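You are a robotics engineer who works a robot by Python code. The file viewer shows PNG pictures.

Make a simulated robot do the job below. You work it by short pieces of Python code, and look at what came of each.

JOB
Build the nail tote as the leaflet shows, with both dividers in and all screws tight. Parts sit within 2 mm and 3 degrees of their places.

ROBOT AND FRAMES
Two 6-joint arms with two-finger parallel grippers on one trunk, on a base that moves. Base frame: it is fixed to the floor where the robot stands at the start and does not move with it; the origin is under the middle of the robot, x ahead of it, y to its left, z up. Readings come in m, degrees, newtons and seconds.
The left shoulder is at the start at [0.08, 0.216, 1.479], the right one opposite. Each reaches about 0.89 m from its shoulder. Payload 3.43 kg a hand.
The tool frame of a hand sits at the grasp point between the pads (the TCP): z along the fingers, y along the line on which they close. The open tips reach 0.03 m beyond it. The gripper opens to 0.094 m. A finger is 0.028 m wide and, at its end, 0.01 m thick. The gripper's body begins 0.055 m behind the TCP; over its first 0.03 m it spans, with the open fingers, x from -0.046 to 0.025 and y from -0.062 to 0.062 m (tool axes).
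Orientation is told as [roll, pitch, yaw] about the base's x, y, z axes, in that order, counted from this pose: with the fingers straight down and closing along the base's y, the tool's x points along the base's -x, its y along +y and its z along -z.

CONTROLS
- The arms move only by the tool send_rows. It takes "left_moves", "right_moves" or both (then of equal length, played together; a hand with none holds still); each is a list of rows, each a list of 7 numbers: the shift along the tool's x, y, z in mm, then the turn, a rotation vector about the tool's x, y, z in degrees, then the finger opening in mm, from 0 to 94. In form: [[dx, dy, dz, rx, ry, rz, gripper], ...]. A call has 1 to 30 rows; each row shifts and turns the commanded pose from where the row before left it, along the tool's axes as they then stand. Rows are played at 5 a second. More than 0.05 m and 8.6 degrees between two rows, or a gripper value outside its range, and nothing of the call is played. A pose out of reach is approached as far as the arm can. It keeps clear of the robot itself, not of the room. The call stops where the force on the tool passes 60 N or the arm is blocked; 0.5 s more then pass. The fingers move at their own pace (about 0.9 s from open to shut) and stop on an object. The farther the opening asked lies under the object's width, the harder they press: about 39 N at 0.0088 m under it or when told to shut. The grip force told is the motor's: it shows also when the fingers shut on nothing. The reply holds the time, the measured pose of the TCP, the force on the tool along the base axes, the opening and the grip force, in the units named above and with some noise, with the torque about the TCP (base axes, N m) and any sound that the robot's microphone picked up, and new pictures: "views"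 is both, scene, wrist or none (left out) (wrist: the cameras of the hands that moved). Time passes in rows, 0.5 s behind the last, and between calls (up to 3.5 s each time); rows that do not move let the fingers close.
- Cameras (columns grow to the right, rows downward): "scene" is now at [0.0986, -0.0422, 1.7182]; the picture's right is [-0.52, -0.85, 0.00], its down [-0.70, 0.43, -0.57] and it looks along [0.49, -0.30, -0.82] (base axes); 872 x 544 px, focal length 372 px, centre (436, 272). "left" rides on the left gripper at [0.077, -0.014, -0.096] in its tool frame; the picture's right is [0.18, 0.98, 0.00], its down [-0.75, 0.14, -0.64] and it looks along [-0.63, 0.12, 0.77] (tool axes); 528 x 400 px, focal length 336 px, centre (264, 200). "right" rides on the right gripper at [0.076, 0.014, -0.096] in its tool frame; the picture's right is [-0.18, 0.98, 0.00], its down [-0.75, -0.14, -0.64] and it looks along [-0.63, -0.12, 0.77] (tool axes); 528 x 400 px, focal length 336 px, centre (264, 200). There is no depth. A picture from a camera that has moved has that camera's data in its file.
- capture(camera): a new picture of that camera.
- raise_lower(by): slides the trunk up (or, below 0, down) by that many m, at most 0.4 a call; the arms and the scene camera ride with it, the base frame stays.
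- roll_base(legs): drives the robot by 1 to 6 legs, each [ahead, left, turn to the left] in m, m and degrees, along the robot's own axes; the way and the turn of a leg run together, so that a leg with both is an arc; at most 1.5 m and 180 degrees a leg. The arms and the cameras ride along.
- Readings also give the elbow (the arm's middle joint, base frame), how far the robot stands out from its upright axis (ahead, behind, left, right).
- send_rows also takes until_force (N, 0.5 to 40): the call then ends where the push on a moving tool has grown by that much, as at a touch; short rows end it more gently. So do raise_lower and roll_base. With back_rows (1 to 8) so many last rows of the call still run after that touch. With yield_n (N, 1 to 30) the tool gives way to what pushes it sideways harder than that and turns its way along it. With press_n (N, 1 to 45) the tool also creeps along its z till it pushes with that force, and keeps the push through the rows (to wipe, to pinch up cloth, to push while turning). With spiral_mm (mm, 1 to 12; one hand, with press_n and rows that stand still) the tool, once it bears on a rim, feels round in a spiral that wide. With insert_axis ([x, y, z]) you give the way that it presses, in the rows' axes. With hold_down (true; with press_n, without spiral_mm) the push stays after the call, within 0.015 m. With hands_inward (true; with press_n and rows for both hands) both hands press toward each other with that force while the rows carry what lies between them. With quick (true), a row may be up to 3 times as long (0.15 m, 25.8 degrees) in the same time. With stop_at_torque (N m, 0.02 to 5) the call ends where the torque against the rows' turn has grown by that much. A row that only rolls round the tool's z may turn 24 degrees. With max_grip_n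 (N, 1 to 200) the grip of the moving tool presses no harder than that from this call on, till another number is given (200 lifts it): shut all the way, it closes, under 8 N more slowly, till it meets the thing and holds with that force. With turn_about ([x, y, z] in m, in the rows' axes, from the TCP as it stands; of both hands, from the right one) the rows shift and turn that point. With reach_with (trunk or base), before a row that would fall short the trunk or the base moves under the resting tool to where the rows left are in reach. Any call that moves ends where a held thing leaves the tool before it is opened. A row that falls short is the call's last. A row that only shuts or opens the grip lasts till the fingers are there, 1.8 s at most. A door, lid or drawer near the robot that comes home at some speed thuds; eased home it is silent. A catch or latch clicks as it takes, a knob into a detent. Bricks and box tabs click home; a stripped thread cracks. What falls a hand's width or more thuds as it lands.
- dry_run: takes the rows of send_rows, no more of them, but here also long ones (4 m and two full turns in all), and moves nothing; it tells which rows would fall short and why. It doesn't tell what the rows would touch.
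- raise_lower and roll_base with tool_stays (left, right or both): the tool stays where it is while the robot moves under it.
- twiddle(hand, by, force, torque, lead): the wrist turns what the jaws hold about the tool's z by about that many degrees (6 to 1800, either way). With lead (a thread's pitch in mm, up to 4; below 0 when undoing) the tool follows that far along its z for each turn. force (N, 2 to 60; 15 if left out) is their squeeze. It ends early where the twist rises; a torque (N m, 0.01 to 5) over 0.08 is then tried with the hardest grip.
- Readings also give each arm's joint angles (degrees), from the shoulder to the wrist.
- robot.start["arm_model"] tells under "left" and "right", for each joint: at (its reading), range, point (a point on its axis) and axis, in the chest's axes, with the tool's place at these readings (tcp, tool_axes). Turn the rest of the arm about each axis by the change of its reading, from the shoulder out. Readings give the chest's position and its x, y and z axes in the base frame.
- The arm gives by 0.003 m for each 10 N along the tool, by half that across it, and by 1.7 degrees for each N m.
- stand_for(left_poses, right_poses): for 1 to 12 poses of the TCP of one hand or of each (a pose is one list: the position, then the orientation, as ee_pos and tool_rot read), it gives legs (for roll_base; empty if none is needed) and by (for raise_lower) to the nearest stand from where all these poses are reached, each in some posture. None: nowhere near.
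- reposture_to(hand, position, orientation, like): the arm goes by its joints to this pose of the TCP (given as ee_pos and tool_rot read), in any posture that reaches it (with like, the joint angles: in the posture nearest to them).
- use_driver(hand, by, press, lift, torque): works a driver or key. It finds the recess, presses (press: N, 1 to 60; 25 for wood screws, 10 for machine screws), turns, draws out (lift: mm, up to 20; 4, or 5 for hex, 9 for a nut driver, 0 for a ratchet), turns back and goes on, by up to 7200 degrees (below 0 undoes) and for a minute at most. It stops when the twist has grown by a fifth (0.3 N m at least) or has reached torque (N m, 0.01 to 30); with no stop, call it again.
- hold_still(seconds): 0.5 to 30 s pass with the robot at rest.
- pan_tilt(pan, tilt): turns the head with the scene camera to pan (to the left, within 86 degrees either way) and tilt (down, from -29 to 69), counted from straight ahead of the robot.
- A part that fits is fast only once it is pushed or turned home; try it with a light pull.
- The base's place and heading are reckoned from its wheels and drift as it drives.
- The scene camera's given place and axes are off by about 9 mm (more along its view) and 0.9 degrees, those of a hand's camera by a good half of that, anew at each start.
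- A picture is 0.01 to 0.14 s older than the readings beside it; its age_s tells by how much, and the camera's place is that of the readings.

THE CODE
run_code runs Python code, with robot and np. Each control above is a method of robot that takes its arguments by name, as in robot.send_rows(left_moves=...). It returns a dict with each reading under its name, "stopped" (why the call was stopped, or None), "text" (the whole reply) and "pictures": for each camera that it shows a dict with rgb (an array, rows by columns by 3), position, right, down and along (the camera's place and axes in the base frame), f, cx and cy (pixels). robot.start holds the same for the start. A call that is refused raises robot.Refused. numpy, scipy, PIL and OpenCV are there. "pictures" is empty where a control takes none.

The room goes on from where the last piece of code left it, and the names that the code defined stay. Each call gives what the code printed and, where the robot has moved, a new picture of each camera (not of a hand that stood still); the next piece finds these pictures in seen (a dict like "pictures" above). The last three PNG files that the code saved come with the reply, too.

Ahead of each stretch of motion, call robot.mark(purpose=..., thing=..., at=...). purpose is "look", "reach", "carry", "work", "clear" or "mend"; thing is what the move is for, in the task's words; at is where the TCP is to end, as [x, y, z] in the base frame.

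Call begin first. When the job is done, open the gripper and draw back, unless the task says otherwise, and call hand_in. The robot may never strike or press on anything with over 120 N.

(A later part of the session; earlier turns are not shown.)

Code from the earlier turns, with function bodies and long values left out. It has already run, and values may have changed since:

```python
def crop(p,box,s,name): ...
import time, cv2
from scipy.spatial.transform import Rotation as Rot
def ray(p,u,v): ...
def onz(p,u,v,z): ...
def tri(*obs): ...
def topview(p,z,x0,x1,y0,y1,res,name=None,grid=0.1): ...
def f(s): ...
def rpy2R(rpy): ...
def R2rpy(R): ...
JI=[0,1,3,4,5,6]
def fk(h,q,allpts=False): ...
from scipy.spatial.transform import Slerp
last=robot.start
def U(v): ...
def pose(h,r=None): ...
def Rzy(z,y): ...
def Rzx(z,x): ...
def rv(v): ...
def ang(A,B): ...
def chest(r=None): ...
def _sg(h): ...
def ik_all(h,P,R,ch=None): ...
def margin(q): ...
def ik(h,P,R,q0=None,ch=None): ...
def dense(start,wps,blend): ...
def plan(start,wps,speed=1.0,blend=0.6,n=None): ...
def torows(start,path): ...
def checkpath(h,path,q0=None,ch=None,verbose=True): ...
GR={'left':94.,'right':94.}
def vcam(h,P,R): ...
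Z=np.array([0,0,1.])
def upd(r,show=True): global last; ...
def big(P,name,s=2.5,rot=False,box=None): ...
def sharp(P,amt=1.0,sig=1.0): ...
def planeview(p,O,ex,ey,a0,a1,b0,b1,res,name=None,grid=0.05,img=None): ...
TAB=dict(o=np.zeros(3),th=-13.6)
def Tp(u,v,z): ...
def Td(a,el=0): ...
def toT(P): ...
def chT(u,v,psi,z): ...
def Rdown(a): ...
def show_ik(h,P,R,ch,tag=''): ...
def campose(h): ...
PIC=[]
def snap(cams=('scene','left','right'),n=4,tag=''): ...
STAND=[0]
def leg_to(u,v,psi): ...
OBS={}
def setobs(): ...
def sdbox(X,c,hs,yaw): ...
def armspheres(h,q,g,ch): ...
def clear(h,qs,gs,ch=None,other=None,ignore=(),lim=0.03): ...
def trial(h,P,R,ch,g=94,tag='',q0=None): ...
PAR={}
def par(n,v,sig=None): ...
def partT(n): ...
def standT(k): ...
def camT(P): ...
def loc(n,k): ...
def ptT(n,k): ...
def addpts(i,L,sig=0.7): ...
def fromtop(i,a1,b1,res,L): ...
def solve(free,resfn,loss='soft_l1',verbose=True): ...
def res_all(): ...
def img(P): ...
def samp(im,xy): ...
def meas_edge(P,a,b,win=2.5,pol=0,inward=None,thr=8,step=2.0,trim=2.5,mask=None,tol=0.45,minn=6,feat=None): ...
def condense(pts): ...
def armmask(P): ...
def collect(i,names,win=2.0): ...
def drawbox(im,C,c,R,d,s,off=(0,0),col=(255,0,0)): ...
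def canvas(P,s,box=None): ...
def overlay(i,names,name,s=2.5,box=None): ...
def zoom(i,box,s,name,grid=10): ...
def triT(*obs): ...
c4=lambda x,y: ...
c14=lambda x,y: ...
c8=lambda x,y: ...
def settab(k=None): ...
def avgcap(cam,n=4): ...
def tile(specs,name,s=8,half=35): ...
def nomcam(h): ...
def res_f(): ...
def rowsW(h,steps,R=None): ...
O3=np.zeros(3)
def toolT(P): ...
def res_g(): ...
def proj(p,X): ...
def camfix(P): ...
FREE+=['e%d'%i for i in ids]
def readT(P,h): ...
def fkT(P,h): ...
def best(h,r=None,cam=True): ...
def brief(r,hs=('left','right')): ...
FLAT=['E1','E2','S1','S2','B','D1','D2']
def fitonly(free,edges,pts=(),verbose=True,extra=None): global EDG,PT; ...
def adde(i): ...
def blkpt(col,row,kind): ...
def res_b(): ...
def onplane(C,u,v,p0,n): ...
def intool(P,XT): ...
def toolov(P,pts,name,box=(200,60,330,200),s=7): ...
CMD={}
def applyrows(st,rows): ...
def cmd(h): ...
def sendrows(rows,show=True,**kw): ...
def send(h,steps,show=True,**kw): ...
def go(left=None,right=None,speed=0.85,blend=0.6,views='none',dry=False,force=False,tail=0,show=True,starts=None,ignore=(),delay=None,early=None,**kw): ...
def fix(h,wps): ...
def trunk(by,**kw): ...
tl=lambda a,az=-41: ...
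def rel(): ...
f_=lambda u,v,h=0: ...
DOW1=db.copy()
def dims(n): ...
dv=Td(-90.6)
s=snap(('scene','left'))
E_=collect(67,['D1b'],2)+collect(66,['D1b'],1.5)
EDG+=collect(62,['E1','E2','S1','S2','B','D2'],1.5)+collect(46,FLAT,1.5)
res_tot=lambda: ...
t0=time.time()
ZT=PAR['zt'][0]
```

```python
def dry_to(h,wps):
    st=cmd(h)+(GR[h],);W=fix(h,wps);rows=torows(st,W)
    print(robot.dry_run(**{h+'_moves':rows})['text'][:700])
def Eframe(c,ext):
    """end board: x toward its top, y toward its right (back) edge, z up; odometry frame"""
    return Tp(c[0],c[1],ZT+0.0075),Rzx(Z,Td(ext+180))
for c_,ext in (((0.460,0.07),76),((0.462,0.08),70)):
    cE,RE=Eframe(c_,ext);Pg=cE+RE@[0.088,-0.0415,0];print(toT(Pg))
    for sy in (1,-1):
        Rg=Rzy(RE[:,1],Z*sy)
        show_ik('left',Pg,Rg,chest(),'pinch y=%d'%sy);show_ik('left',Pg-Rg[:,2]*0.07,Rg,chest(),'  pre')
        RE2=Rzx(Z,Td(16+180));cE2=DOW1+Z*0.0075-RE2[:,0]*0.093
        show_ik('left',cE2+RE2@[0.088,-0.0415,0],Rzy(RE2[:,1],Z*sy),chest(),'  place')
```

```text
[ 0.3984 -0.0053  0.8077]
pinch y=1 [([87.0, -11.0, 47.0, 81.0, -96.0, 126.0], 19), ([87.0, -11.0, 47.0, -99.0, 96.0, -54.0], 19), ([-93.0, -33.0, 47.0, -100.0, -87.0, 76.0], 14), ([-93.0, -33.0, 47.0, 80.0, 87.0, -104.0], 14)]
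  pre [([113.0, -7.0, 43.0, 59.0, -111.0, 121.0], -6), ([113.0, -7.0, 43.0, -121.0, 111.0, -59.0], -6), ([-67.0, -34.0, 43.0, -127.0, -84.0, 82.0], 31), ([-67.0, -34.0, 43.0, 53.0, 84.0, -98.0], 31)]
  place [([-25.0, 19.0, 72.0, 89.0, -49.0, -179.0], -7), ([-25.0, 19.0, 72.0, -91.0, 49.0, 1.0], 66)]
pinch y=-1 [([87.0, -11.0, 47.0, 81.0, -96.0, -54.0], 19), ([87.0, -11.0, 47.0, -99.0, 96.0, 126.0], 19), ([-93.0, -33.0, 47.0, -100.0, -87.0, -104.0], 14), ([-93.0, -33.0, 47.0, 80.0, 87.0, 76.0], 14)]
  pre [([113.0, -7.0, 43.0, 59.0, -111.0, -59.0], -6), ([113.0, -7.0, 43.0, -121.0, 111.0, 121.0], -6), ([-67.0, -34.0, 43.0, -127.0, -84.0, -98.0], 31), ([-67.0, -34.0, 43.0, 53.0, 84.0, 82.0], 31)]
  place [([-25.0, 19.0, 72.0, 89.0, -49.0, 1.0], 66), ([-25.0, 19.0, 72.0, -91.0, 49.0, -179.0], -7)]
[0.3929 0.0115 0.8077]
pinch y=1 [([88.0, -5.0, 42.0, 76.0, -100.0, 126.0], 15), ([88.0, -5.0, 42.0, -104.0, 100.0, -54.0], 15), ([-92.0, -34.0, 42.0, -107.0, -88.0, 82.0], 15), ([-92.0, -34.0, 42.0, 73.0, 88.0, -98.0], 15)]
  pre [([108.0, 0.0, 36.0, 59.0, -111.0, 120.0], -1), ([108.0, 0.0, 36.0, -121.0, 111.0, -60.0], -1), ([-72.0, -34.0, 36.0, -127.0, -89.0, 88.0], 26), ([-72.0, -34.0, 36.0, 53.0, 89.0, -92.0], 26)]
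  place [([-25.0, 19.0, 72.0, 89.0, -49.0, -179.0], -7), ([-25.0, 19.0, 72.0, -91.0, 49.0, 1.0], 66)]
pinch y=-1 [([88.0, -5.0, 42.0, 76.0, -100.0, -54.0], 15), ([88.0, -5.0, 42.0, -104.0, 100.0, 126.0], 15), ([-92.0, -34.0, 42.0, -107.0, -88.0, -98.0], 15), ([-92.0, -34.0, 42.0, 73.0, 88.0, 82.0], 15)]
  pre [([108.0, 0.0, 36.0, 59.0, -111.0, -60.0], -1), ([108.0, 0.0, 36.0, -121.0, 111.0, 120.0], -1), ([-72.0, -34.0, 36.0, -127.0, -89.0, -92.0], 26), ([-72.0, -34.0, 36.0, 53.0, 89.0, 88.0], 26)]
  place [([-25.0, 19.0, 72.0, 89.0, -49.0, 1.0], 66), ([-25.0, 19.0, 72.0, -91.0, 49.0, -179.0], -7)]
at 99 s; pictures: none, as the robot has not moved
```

```python
c,R=partT('E1');extE=PAR['E1'][2]+180
robot.mark(purpose='reach',thing='end board',at=Tp(c[0],c[1],0.846).tolist())
p,R0=best('left');CMD.clear()
Rpress=Rdown(extE-90)
WL=[(p+Z*0.03,None,76),(Tp(0.475,-0.02,0.90),Rdown(2),90),(Tp(0.60,0.0,0.94),Rdown(5),94),(Tp(c[0],c[1],0.945),Rpress,94)]
r=go(left=WL,blend=0.8,ignore=('table',))
r=trunk(-0.078,tool_stays='right')
s=snap();print(toT(best('right')[0]))
overlay(s['left']['id'],['E1'],'a.png',2,(0,0,528,300))
```

```text
left rows 11 min margin 10.2 max step 10.3 end [  7.  31.   0.  65.   0. -96.   2.]
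  near: {'dblock': (0.021, 'finger', 3), 'blue': (0.014, 'body', 1), 'orange': (0.022, 'body', 0)}
t 101.2 stopped: None
  left [0.6972, -0.2002, 0.9445] [0.2, 0.3, -5.6] F [-1.0, -0.7, -0.4]  T [-0.01, -0.02, 0.0] w 0.092 gf 0.0
  right [0.5487, -0.6642, 0.9412] [100.3, -89.7, -98.5] F [-0.1, -0.4, 0.1]  T [-0.05, 0.04, 0.0] w 0.0218 gf 39.0
   left T [ 0.7246 -0.0262  0.9444] err mm [-1.1 -1.4 -0.6] deg 0.41
t 102.9 stopped: None
  left [0.6974, -0.1997, 0.867] [0.2, 0.2, -5.7] F [-0.9, 0.9, 0.8]  T [-0.05, -0.01, 0.03] w 0.092 gf 0.1
  right [0.549, -0.6643, 0.9412] [97.7, -89.7, -95.8] F [-0.8, 0.4, 0.0]  T [0.03, -0.02, -0.01] w 0.0218 gf 38.9
chest [ 0.1109 -0.2976  1.3722]
pics {'scene': 68, 'left': 69, 'right': 70}
[ 0.6905 -0.5137  0.942 ]
at 103 s; pictures: scene, left, a.png
```

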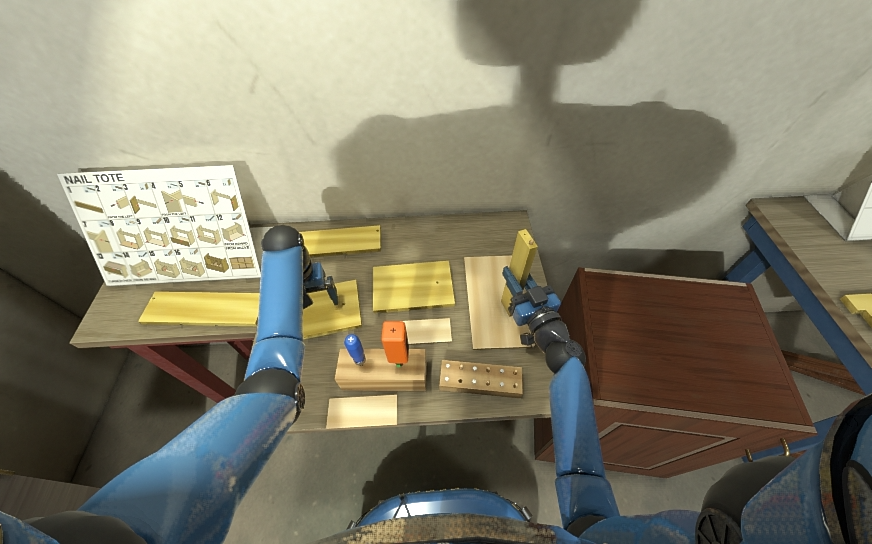

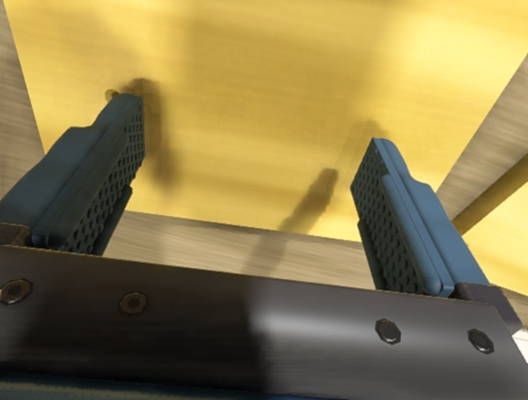

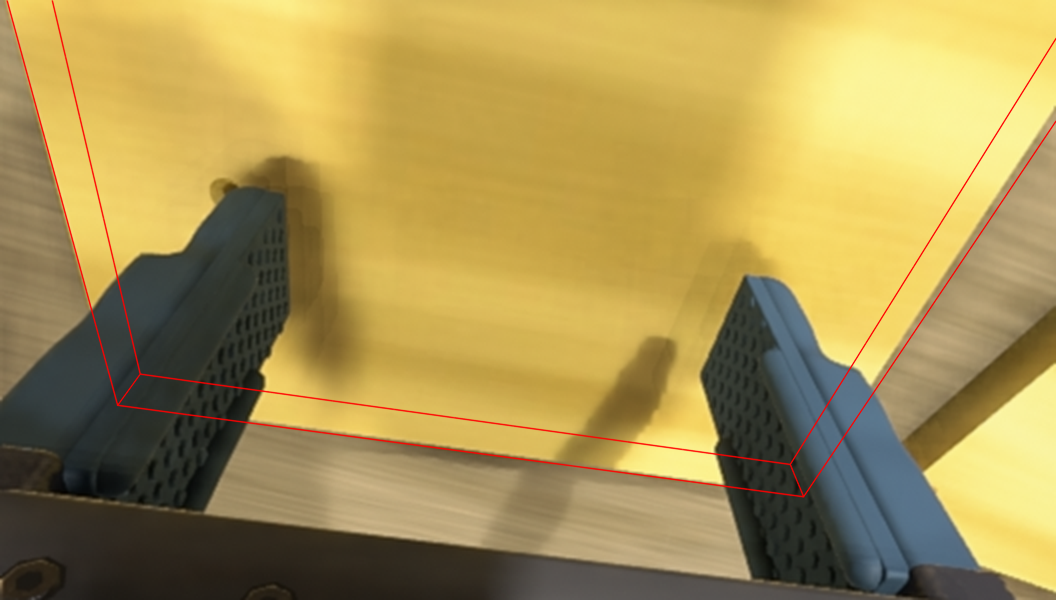

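```python
def dragsteps(pts,ds=0.014,da=4.0,g=94):
    """pts: [(u,v,ext)] path of the pressed point; returns world steps"""
    pts=np.array(pts,float);out=[]
    for a,b in zip(pts[:-1],pts[1:]):
        n=int(np.ceil(max(np.linalg.norm(b[:2]-a[:2])/ds,abs(b[2]-a[2])/da)));d=(b-a)/n
        out+=[(rv([0,0,TAB['th']])@np.array([d[0],d[1],0]),Z*d[2],g)]*n
    return out
def polyclear(pts,d,others):
    pts=np.array(pts,float);res={}
    t=np.linspace(-1,1,21);B_=np.vstack([np.c_[t*d[0]/2,np.full(21,s*d[1]/2)] for s in(-1,1)]+[np.c_[np.full(21,s*d[0]/2),t*d[1]/2] for s in(-1,1)]);B_=np.c_[B_,np.zeros(len(B_))]
    for a,b in zip(pts[:-1],pts[1:]):
        for k in np.linspace(0,1,15):
            q=a+(b-a)*k;X=B_@rv([0,0,q[2]]).T+[q[0],q[1],0]
            for n in others:
                if n in OBS: c_,hs,yaw=OBS[n]
                else: c_=PAR[n];hs=dims(n)/2;yaw=PAR[n][2]
                res[n]=min(res.get(n,9),round(float(sdbox(X,[c_[0],c_[1],0],[hs[0],hs[1],1],float(yaw)).min()),3))
    return res
PATH=[(c[0],c[1],extE),(0.69,-0.018,72),(0.645,0.0,52),(0.57,0.035,36),(0.497,0.06,32)]
print(polyclear(PATH,(0.21,0.14),['S1','S2','E2','D2','D1b','dblock']))
robot.mark(purpose='carry',thing='end board',at=Tp(0.497,0.06,0.846).tolist())
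r=send('left',[(-Z*0.012,O3,94)]+[(-Z*0.004,O3,94)]*4,until_force=3);print(toT(best('left')[0]))
r=send('left',[(O3,O3,94)]*2+dragsteps(PATH[:3]),press_n=18);print(toT(best('left')[0]))
s=snap(('scene','left'))
def refit(n,guess,pics,wins=(8,3,1.5),pts=()):
    par(n,guess,[.05,.05,10])
    for w in wins: fitonly([n],sum([collect(i,[n],w if PIC[i]['cam']!='scene' else min(w,3)) for i in pics],[]),pts,verbose=w==wins[-1])
refit('E1b',[0.645,0,52-180],[s['scene']['id'],s['left']['id']],(12,4,2));overlay(s['left']['id'],['E1b'],'a.png',2,(0,0,528,300))
```

```text
{'S1': 0.026, 'S2': 0.103, 'E2': 0.027, 'D2': 0.071, 'D1b': 0.0, 'dblock': -0.002}
t 104.8 stopped: stopped in row 5 (left hand): the force on the tool changed by as much as was asked; the commanded pose now lies on the row's line, as far along as the tool got
  left [0.6985, -0.199, 0.8455] [0.2, 0.1, -5.7] F [0.4, 0.4, 0.5]  T [-0.02, -0.02, 0.02] w 0.092 gf 0.0
  right [0.5487, -0.6642, 0.9412] [96.9, -89.7, -95.3] F [0.3, -0.9, 1.9]  T [-0.01, 0.03, 0.01] w 0.0218 gf 38.8
  > stopped in row 5 (left hand): the force on the tool changed by as much as was asked; the commanded pose now lies on the row's line, as far along as the tool got
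[ 0.7248 -0.0259  0.8455]
t 108.1 stopped: None
  left [0.6289, -0.1581, 0.8457] [0.0, -0.2, -51.4] F [3.5, -4.8, 17.4]  T [-0.21, 0.33, 0.31] w 0.0919 gf 0.1
  right [0.5483, -0.6658, 0.9422] [91.0, -89.7, -89.4] F [-0.2, -0.7, 1.3]  T [0.03, -0.01, 0.02] w 0.0218 gf 39.0
[ 0.6472 -0.0029  0.8449]
pics {'scene': 71, 'left': 72}
rms 0.31
E1b [   0.6441   -0.0031 -105.5091] +- [0.0482 0.0134 0.1836]
at 108 s; pictures: scene, right, left, a.png
```

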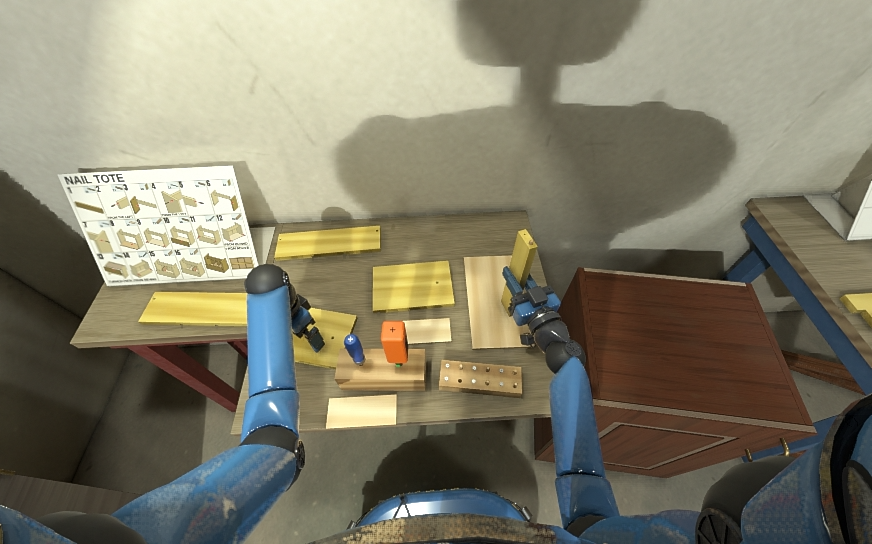

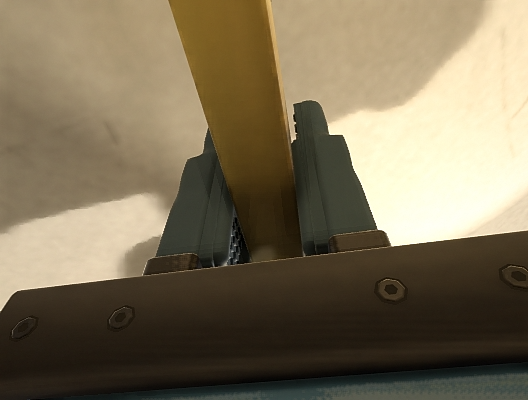

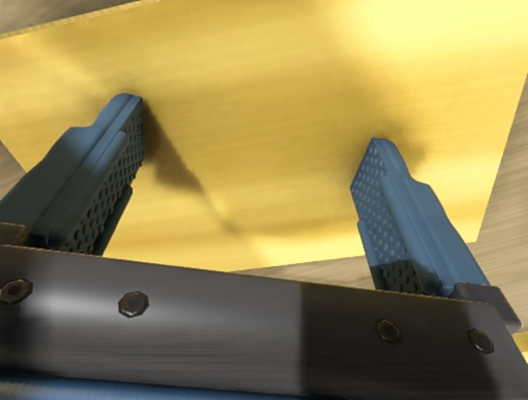

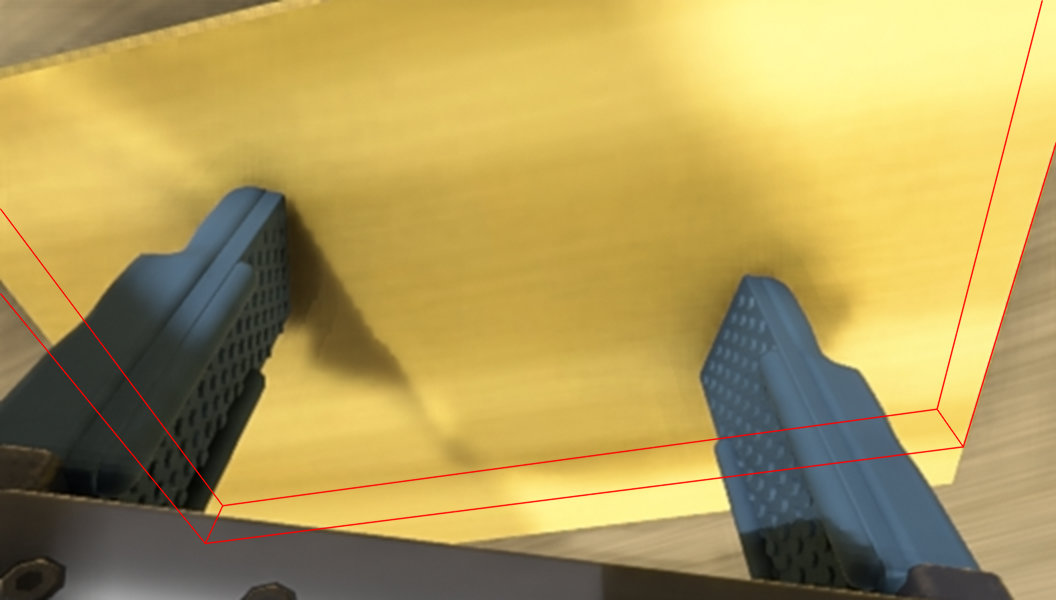

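```python
refit('E1b',[0.664,-0.008,-105.5],[71,72],(25,6,2));overlay(72,['E1b'],'a.png',2,(0,0,528,300));overlay(71,['E1b','D1b','S1'],'b.png',5,(220,270,420,440))
```

```text
rms 0.72
E1b [   0.6577   -0.0069 -105.3609] +- [0.0001 0.0001 0.085 ]
at 108 s; pictures: a.png, b.png
```

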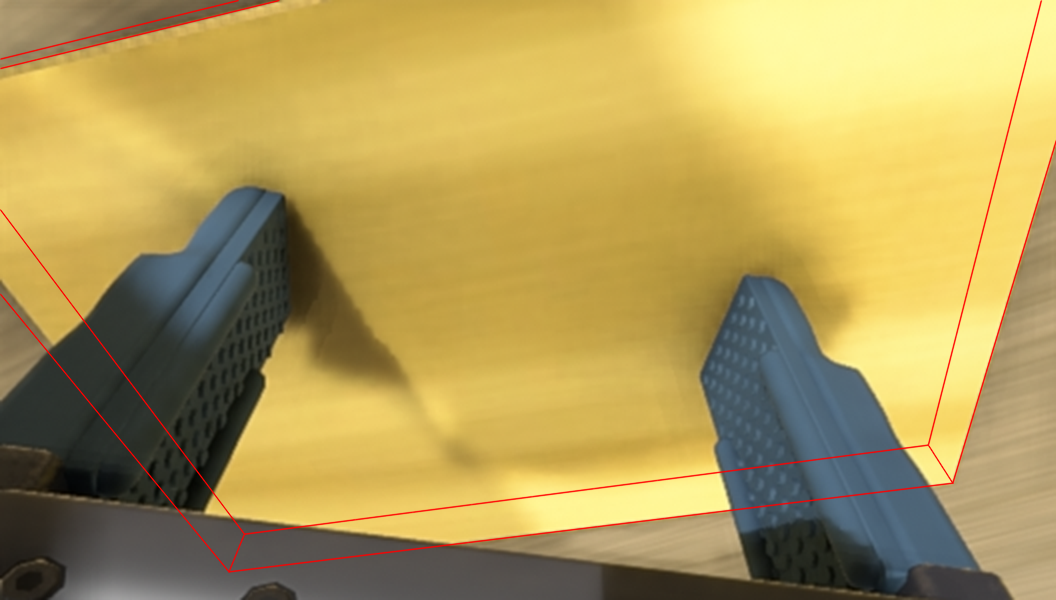

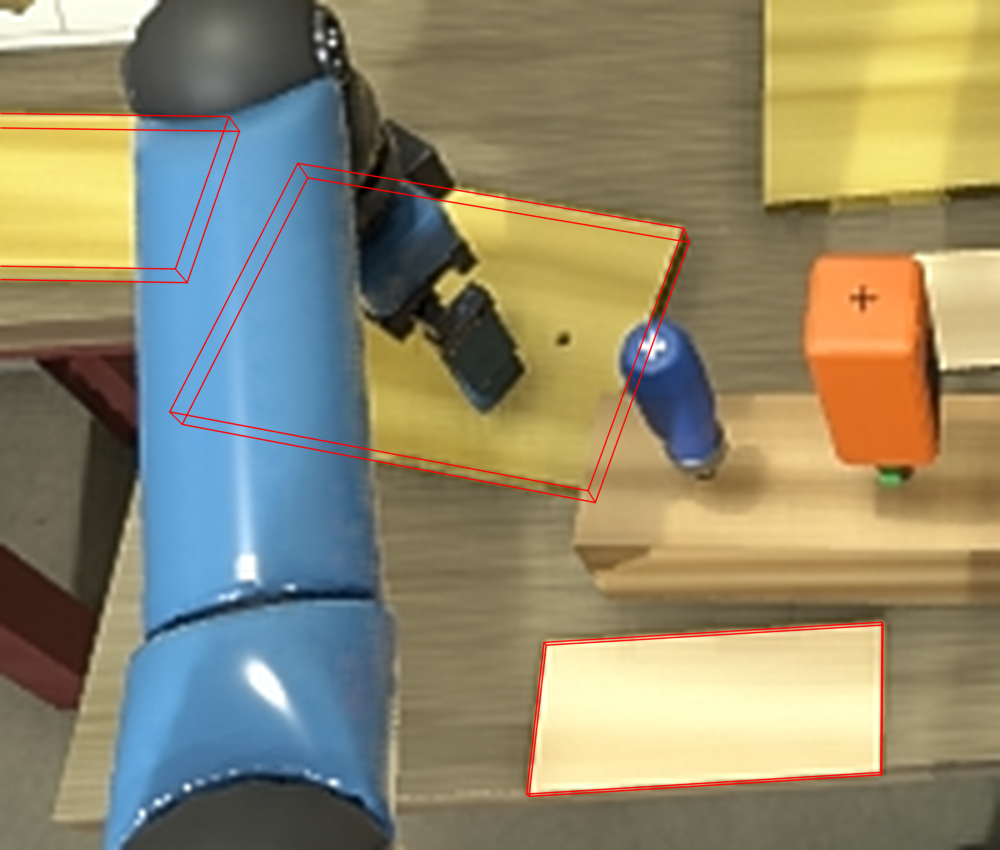

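```python
print(polyclear([(0.6577,-0.0069,74.6),(0.63,0.025,68),(0.58,0.052,58),(0.535,0.062,50)],(0.21,0.14),['S1','D1b','dblock']))
PATH=[(0.6472,-0.003,52),(0.62,0.029,45),(0.57,0.056,34),(0.525,0.066,25)]
r=send('left',dragsteps(PATH,ds=0.012),press_n=24);print(toT(best('left')[0]))
s=snap(('scene','left'))
zoom(s['scene']['id'],(200,290,400,470),5,'b.png',20)
```

```text
{'S1': 0.014, 'D1b': 0.023, 'dblock': 0.009}
t 111.3 stopped: None
  left [0.5282, -0.0605, 0.8451] [0.0, -0.1, -78.6] F [6.1, -3.0, 24.1]  T [-0.14, 0.44, 0.22] w 0.0931 gf 0.1
  right [0.5481, -0.6661, 0.9422] [94.2, -89.8, -92.5] F [-2.4, 0.3, 2.5]  T [-0.06, 0.04, 0.0] w 0.0218 gf 39.1
[0.5252 0.0679 0.8452]
pics {'scene': 73, 'left': 74}
at 111 s; pictures: scene, right, left, b.png
```

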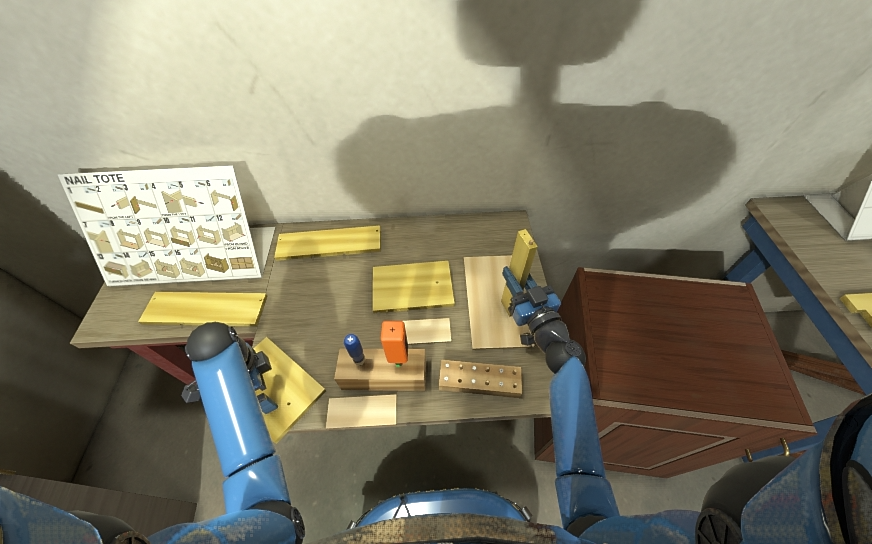

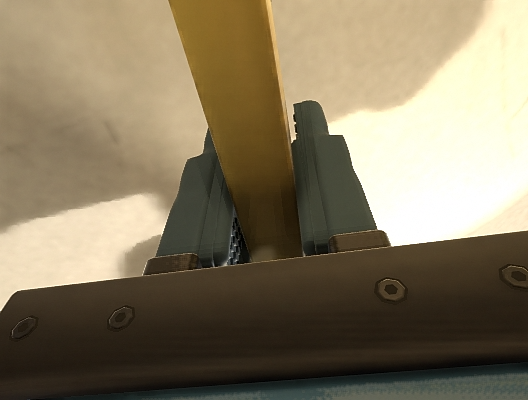

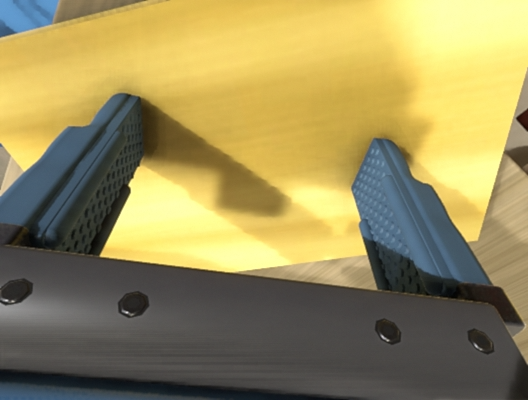

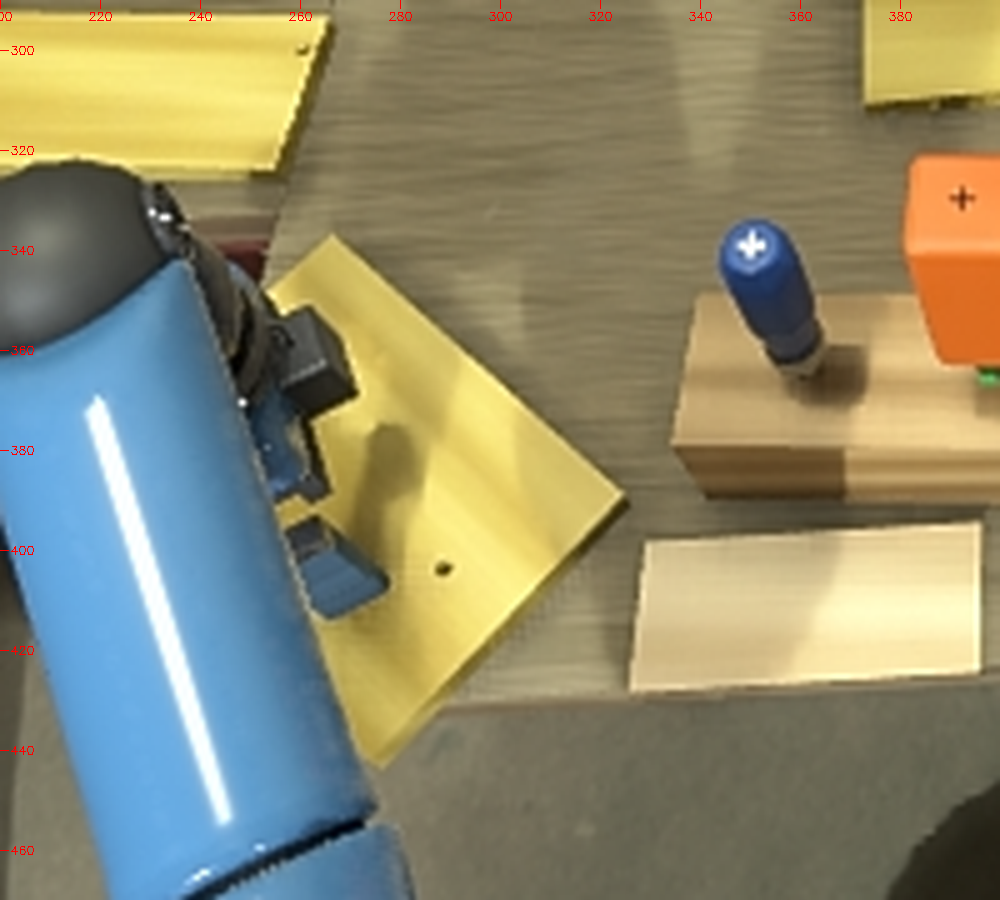

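```python
refit('E1b',[0.533,0.058,47.5-180],[73,74],(12,4,2))
cb=PAR['E1b'];du=0.491-cb[0]
PATH=[(0.525,0.068,25),(0.525+du,0.070,21)]
r=send('left',dragsteps(PATH,ds=0.011),press_n=18);print(toT(best('left')[0]))
p,R=best('left')
robot.mark(purpose='reach',thing='end board',at=Tp(0.40,0.03,0.808).tolist())
r=send('left',[(Z*0.02,O3,94),(Z*0.03,O3,80),(Z*0.02,O3,70)]);CMD.clear()
s=snap(('scene','left'))
refit('E1b',[0.491,cb[1]+0.002,cb[2]-4],[s['scene']['id'],s['left']['id']],(10,4,2));overlay(s['left']['id'],['E1b'],'a.png',2,(0,0,528,300));overlay(s['scene']['id'],['E1b'],'b.png',5,(180,330,380,490))
```

```text
rms 3.41
E1b [   0.5324    0.0608 -132.4224] +- [0.0001 0.0001 0.1286]
t 112.6 stopped: None
  left [0.4886, -0.0473, 0.8455] [0.0, 0.1, -82.5] F [6.8, -2.6, 17.8]  T [-0.09, 0.31, 0.1] w 0.0929 gf 0.1
  right [0.5485, -0.6659, 0.9422] [78.9, -89.6, -77.2] F [-0.8, 0.2, 2.6]  T [-0.13, 0.09, -0.02] w 0.0218 gf 39.1
[0.4841 0.0706 0.845 ]
t 113.6 stopped: None
  left [0.4837, -0.0488, 0.9069] [0.0, 0.3, -82.9] F [1.4, -0.1, 0.2]  T [-0.01, 0.0, -0.02] w 0.07 gf 0.0
  right [0.5485, -0.6644, 0.9431] [90.7, -89.6, -89.0] F [-0.4, 0.6, -0.1]  T [0.05, 0.02, 0.03] w 0.0218 gf 39.0
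pics {'scene': 75, 'left': 76}
rms 0.73
E1b [   0.4944    0.0618 -135.6744] +- [0.0001 0.0001 0.0948]
at 114 s; pictures: scene, right, left, a.png, b.png
```

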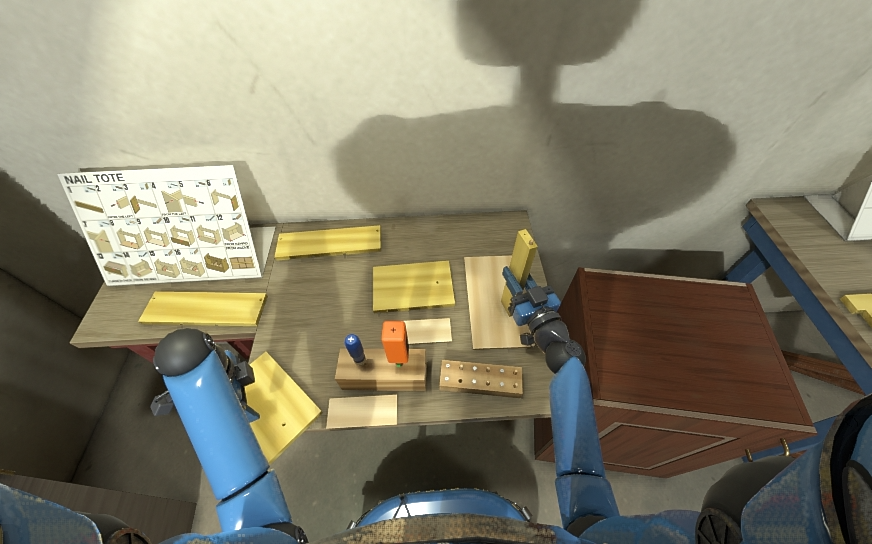

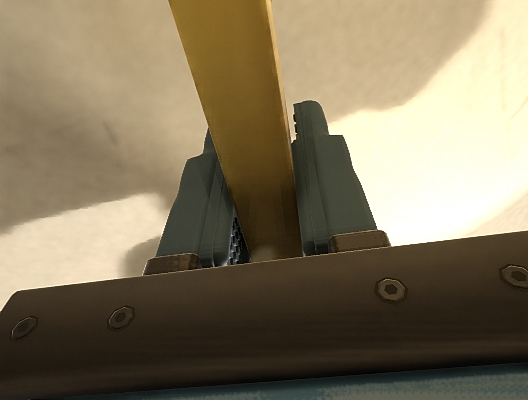

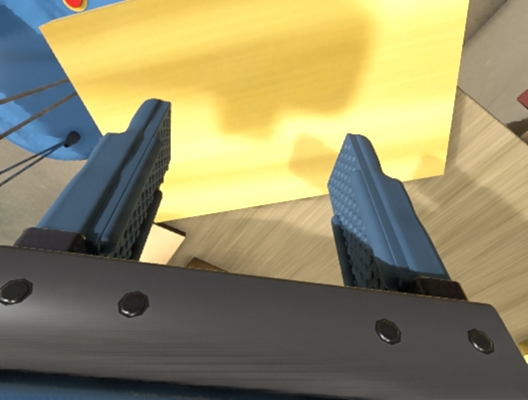

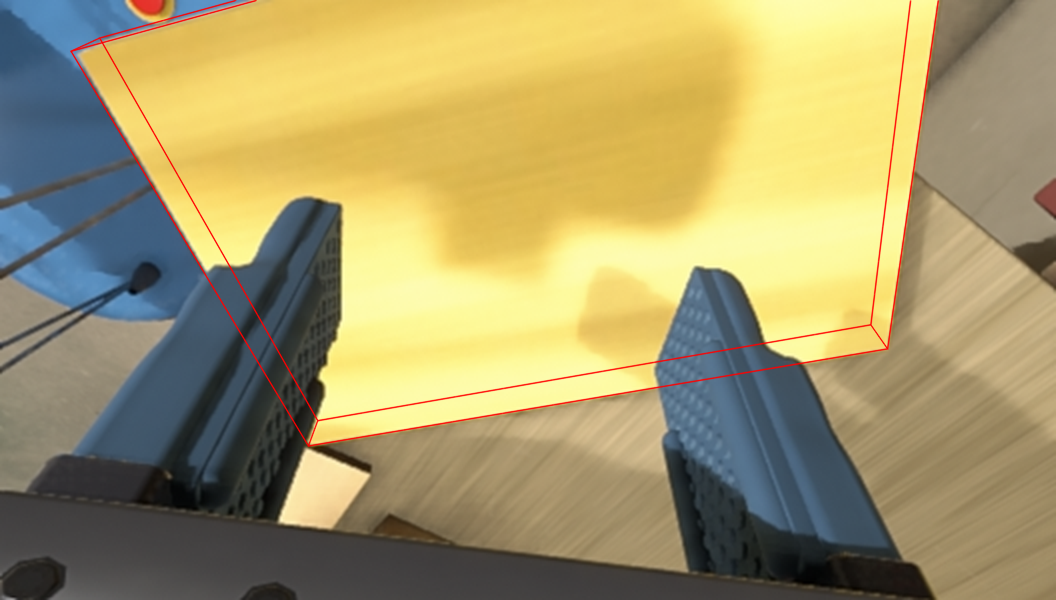

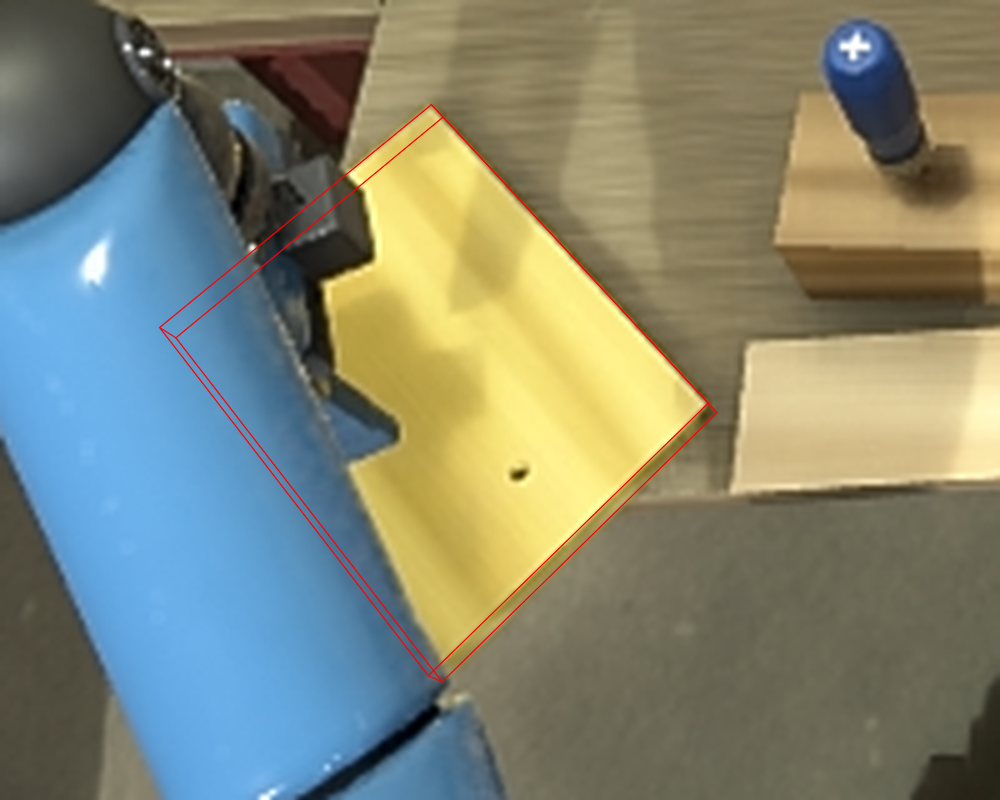

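```python
def partO(n):
    c,R=partT(n);Rs,t=standT(STAND[0]);return Rs.T@(c-t),Rs.T@R
def addobs(n,name=None): OBS[name or n]=(partT(n)[0],dims(n)/2,float(PAR[n][2]))
addobs('E1b','end')
OBS['table']=([0.739,-0.25,ZT-0.0125],[0.308,0.379,0.0125],-0.9)
cE,RE=partO('E1b');GL=np.array([0.090,-0.044,0]);Pg=cE+RE@GL;Rg=Rzy(RE[:,1],-Z)
print(toT(Pg),last['left_joint angles'])
show_ik('left',Pg,Rg,chest(),'pinch');show_ik('left',Pg-Rg[:,2]*0.066,Rg,chest(),'pre')
p,R0=cmd('left');Rm=Slerp([0,1],Rot.from_matrix([R0,Rg]))([0.4,0.8]).as_matrix()
WL=[(Tp(0.42,0.10,0.90),Rm[0],60),(Pg-Rg[:,2]*0.085+Z*0.03,Rm[1],50),(Pg-Rg[:,2]*0.066,Rg,46)]
pa=go(left=WL,dry=True)
print(np.array(checkpath('left',pa['left']))[:,JI].round(0))
```

```text
[0.3993 0.0304 0.8075] [27.9, -2.4, 0.0, 117.8, -0.3, -115.4, -96.5]
pinch [([77.0, -3.0, 61.0, 72.0, -117.0, -36.0], -2), ([77.0, -3.0, 61.0, -108.0, 117.0, 144.0], -2), ([-103.0, -54.0, 61.0, -122.0, -86.0, -96.0], 4), ([-103.0, -54.0, 61.0, 58.0, 86.0, 84.0], 4)]
pre [([87.0, 4.0, 53.0, 64.0, -125.0, -41.0], -10), ([87.0, 4.0, 53.0, -116.0, 125.0, 139.0], -10), ([-93.0, -53.0, 53.0, -132.0, -90.0, -90.0], 13), ([-93.0, -53.0, 53.0, 48.0, 90.0, 90.0], 13)]
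left rows 21 min margin -17.8 max step 4.4 end [  87.    4.    0.   53.   64. -125.  -41.]
  near: {'end': (0.019, 'finger', 12)}
left hand would fall short: row 1, 2, 3, 4, 5, 6, 7, 8, 9, 10, 11, 12, 13, 14, 15, 16, 17, 18, 20 (row 1: joint 5 at its end (1 is at the shoulder); short by 0.004 m and 3.0 degrees; another posture of the arm reaches the last pose; with reach_with the robot looks for a place from which the rows are in reach)
left rows 21 min margin -17.8 max step 4.4 end [  87.    4.    0.   53.   64. -125.  -41.]
[[  30.   -2.  117.    2. -117.  -95.]
 [  34.   -1.  116.    7. -120.  -92.]
 [  37.    0.  114.   11. -123.  -90.]
 [  41.    1.  112.   15. -125.  -87.]
 [  45.    2.  110.   20. -127.  -83.]
 [  48.    3.  107.   24. -129.  -80.]
 [  51.    3.  104.   28. -130.  -77.]
 [  55.    4.  102.   32. -132.  -73.]
 [  58.    4.   99.   36. -132.  -70.]
 [  61.    4.   95.   39. -133.  -67.]
 [  64.    3.   92.   42. -133.  -65.]
 [  67.    3.   89.   45. -133.  -62.]
 [  71.    3.   85.   47. -133.  -60.]
 [  74.    3.   81.   49. -133.  -58.]
 [  77.    3.   77.   51. -133.  -56.]
 [  80.    3.   72.   52. -133.  -54.]
 [  83.    3.   68.   54. -132.  -52.]
 [  84.    4.   64.   57. -130.  -48.]
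 [  85.    4.   59.   60. -128.  -45.]
 [  87.    4.   55.   62. -126.  -43.]
 [  87.    4.   53.   64. -125.  -41.]]
at 114 s; pictures: scene
```

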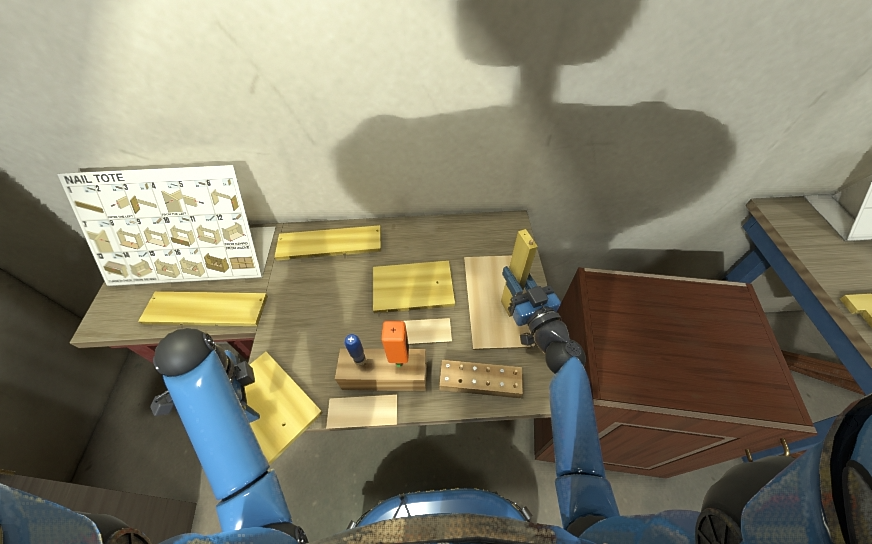

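```python
cp,cR=chest()
q0=np.array([77,-3,0,61,72,-110,-36.])
for zc in (1.39,1.41,1.425):
  for dl in (90,84,78):
    Rg_=rv(Z*(90-dl))@Rg;tip=cE+RE@[0.086,-0.016,0];Pg_=tip-Rg_[:,2]*0.03;out=[]
    for off in (O3,RE[:,0]*0.045,-Rg_[:,2]*0.06,Z*0.03+Td(0)*0.01):
        q=ik('left',Pg_+off,Rg_,q0,(np.array([cp[0],cp[1],zc]),cR));out.append(None if q is None else q[[0,3,5]].round(0).tolist())
    print(zc,dl,out)
```

```text
1.39 90 [[77.0, 53.0, -115.0], [82.0, 59.0, -119.0], [86.0, 44.0, -121.0], [75.0, 64.0, -116.0]]
1.39 84 [[79.0, 57.0, -113.0], [86.0, 62.0, -118.0], [90.0, 50.0, -120.0], [77.0, 67.0, -113.0]]
1.39 78 [[82.0, 60.0, -110.0], [90.0, 65.0, -116.0], [94.0, 55.0, -119.0], [80.0, 70.0, -110.0]]
1.41 90 [[77.0, 42.0, -113.0], [82.0, 51.0, -117.0], [86.0, 29.0, -117.0], [75.0, 56.0, -114.0]]
1.41 84 [[79.0, 47.0, -111.0], [86.0, 54.0, -116.0], [90.0, 39.0, -117.0], [77.0, 60.0, -112.0]]
1.41 78 [[82.0, 52.0, -109.0], [90.0, 57.0, -114.0], [94.0, 45.0, -117.0], [80.0, 64.0, -109.0]]
1.425 90 [[77.0, 31.0, -110.0], [82.0, 43.0, -115.0], None, [75.0, 50.0, -113.0]]
1.425 84 [[79.0, 39.0, -109.0], [86.0, 47.0, -114.0], [90.0, 25.0, -113.0], [77.0, 54.0, -111.0]]
1.425 78 [[82.0, 44.0, -107.0], [90.0, 50.0, -113.0], [94.0, 36.0, -114.0], [80.0, 58.0, -108.0]]
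at 114 s; pictures: none, as the robot has not moved
```

```python
def drive(u,v,psi,**kw):
    lg=leg_to(u,v,psi);k=STAND[0]
    r=upd(robot.roll_base(legs=[lg],**kw));CMD.clear()
    STAND[0]=k+1;par('st%d'%(k+1),PAR['st%d'%k],[.008,.008,0.7]);settab()
    print('base',toT(r['chest position']),r['robot x, y, heading'][2]-TAB['th']);return r
def register(i,names,wins=(3,1.5)):
    for w in wins: fitonly(['st%d'%STAND[0]],collect(i,names,w),verbose=w==wins[-1])
    settab()
print(toT(np.array([*last['robot x, y, heading'][:2],0])),last['robot x, y, heading'][2]-TAB['th'])
MAIN=(0.111,-0.296,-0.3)
ch=chT(0.012,-0.165,-0.3,1.372)
for off in (O3,-Rg[:,2]*0.066): show_ik('left',Pg+off,Rg,ch)
show_ik('right',*best('right'),ch)
r=drive(0.012,-0.165,-0.3,tool_stays='right')
s=snap();register(s['scene']['id'],['E2','S1','S2','B','D1b','D2','E1b'])
overlay(s['scene']['id'],['E2','S1','S2','B','D1b','D2','E1b'],'a.png',3,(180,190,620,440));print(toT(best('right')[0]))
```

```text
[ 0.1148 -0.295   0.    ] -0.29664772427044284
 [([38.0, -12.0, 69.0, 94.0, -85.0, -33.0], 30), ([38.0, -12.0, 69.0, -86.0, 85.0, 147.0], 25)]
 [([56.0, -12.0, 69.0, 84.0, -100.0, -33.0], 15), ([56.0, -12.0, 69.0, -96.0, 100.0, 147.0], 15)]
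 [([25.0, 17.0, 63.0, 102.0, -42.0, -105.0], 61), ([25.0, 17.0, 63.0, -78.0, 42.0, 75.0], 61)]
t 117.3 stopped: None
  left [0.4159, 0.1051, 0.9046] [0.0, 0.2, -82.8] F [-0.5, 0.0, 0.3]  T [0.02, 0.03, 0.0] w 0.07 gf 0.1
  right [0.546, -0.662, 0.9425] [92.0, -89.8, -90.3] F [0.8, 0.4, -0.3]  T [0.0, 0.02, 0.0] w 0.0218 gf 39.8
base [ 0.0076 -0.1636  1.3716] -0.4966477242704439
pics {'scene': 77, 'left': 78, 'right': 79}
rms 0.6
st4 [ 0.0009 -0.0025  0.2404] +- [0.0002 0.0004 0.0296]
[ 0.6903 -0.514   0.9429]
at 117 s; pictures: scene, left, a.png
```

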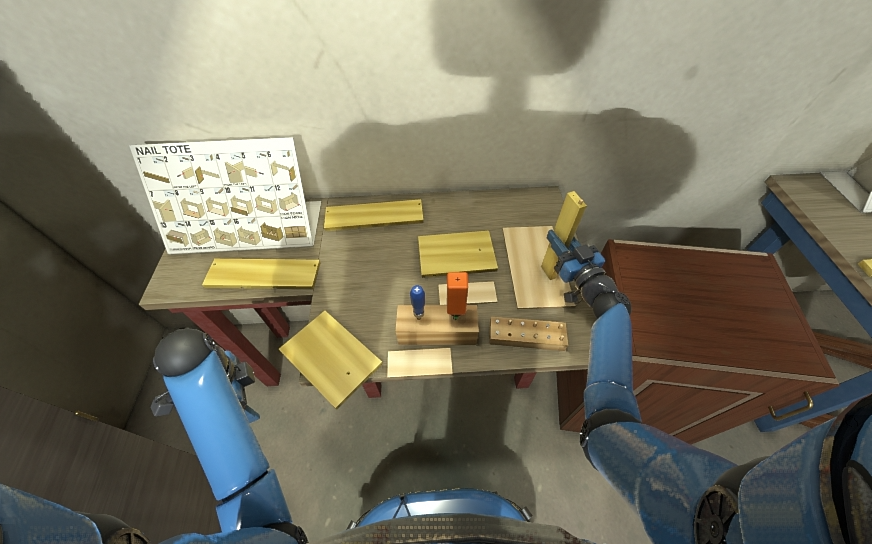

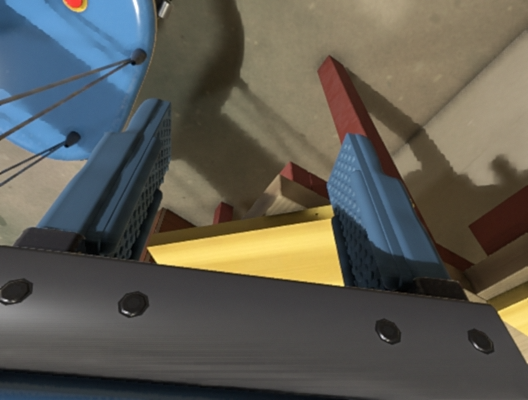

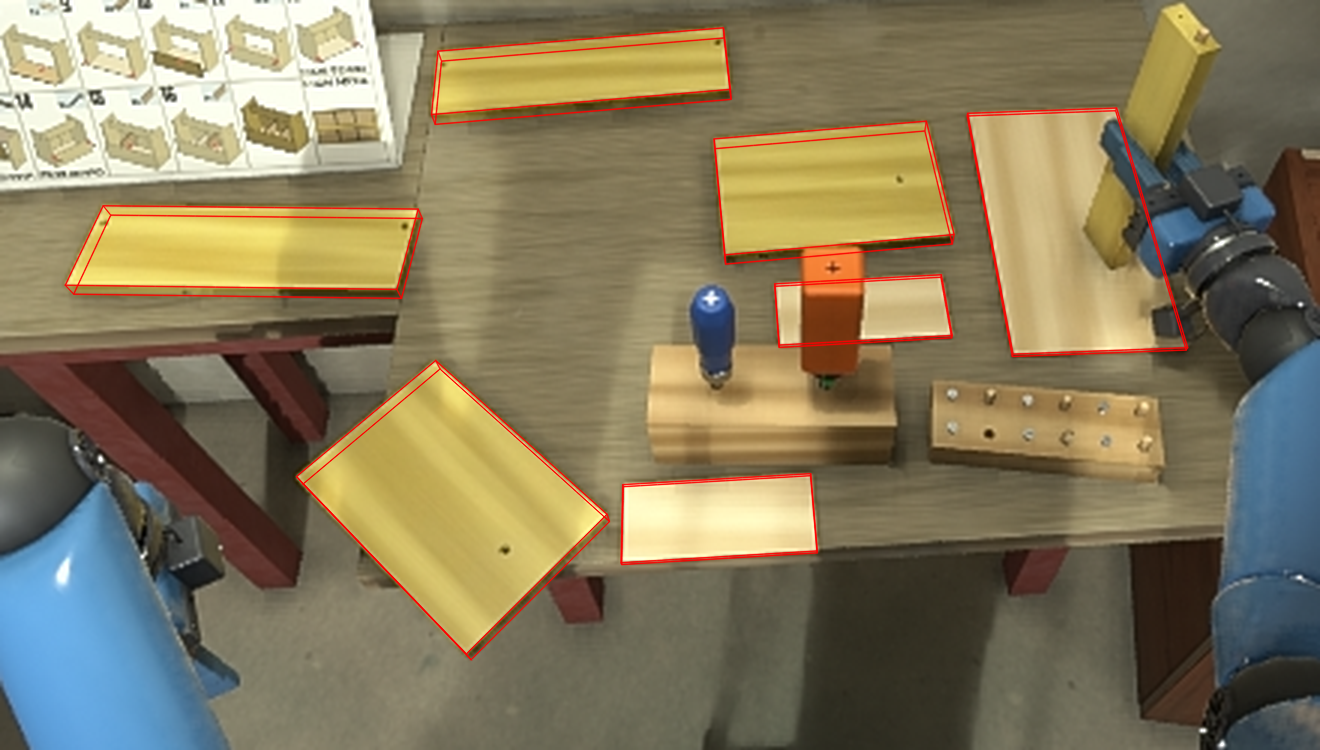

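```python
def jwps(h,q0,q1,n=6,g0=None,g1=None,ch=None):
    cp,cR=ch or chest();out=[]
    for k in range(1,n+1):
        q=q0+(q1-q0)*k/n;p,R=fk(h,q);out.append((cp+cR@p,cR@R,None if g1 is None else g0+(g1-g0)*k/n))
    return out
def qnow(h): return np.array(last[h+'_joint angles'])
refit('E1b',PAR['E1b'],[75,76,77,78],(3,2))
cE,RE=partO('E1b');GL=np.array([0.090,-0.044,0]);Pg=cE+RE@GL;Rg=Rzy(RE[:,1],-Z)
Ppre=Pg-Rg[:,2]*0.07
q1=ik('left',Ppre+Z*0.005,Rg,np.array([56,-12,0,69,84,-100,-33.]))
WL=jwps('left',qnow('left'),q1,6,70,46)[:-1]+[(Ppre,Rg,46)]
pa=go(left=WL,dry=True)
for P_,R_,g in pa['left'][::2]: print(toT(P_).round(3))
```

```text
rms 2.37
E1b [   0.494     0.0623 -135.7083] +- [0.0001 0.0001 0.1023]
left rows 21 min margin 0.1 max step 5.1 end [  58.  -11.    0.   69.   83. -101.  -33.]
  near: {'end': (0.014, 'finger', 13)}
every row is in reach
[0.378 0.194 0.896]
[0.37  0.174 0.864]
[0.364 0.154 0.842]
[0.358 0.135 0.825]
[0.354 0.117 0.814]
[0.351 0.102 0.809]
[0.35  0.09  0.806]
[0.35  0.083 0.807]
[0.35  0.079 0.808]
[0.35  0.08  0.808]
[0.35  0.081 0.808]
at 117 s; pictures: scene
```

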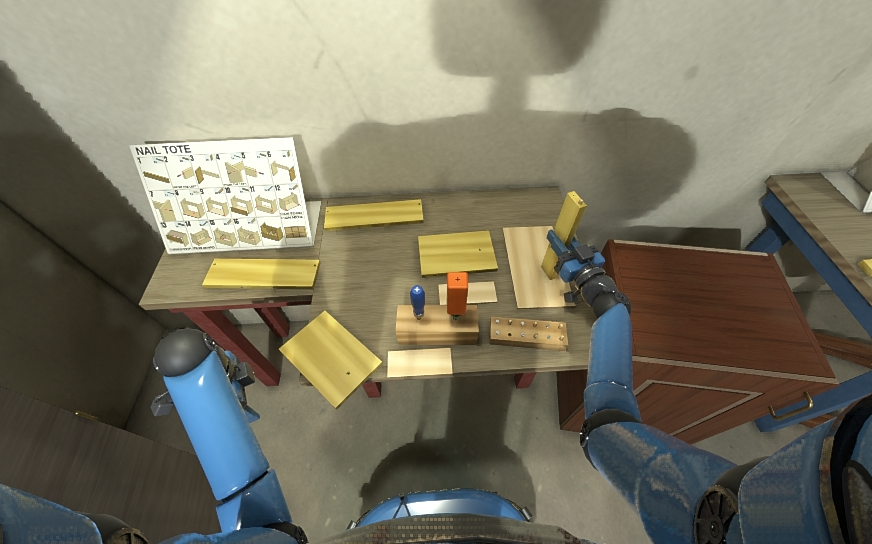

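```python
robot.mark(purpose='reach',thing='end board',at=Pg.tolist())
r=go(left=WL,force=True,tail=1)
s=snap(('scene','left'));overlay(s['left']['id'],['E1b'],'a.png',3,(100,0,450,290))
```

```text
left rows 21 min margin 0.1 max step 5.1 end [  58.  -11.    0.   69.   83. -101.  -33.]
  near: {'end': (0.014, 'finger', 13)}
t 122.2 stopped: None
  left [0.36, -0.0027, 0.8082] [-89.9, 0.1, 30.6] F [-0.4, 0.1, -0.2]  T [-0.04, 0.02, -0.05] w 0.0457 gf 0.1
  right [0.5477, -0.6629, 0.9435] [96.9, -89.7, -95.2] F [-0.7, 0.4, 1.9]  T [0.06, 0.01, 0.0] w 0.0218 gf 38.6
   left T [0.3503 0.081  0.808 ] err mm [ 0.3 -0.1  0.4] deg 0.20
pics {'scene': 80, 'left': 81}
at 122 s; pictures: scene, right, left, a.png
```

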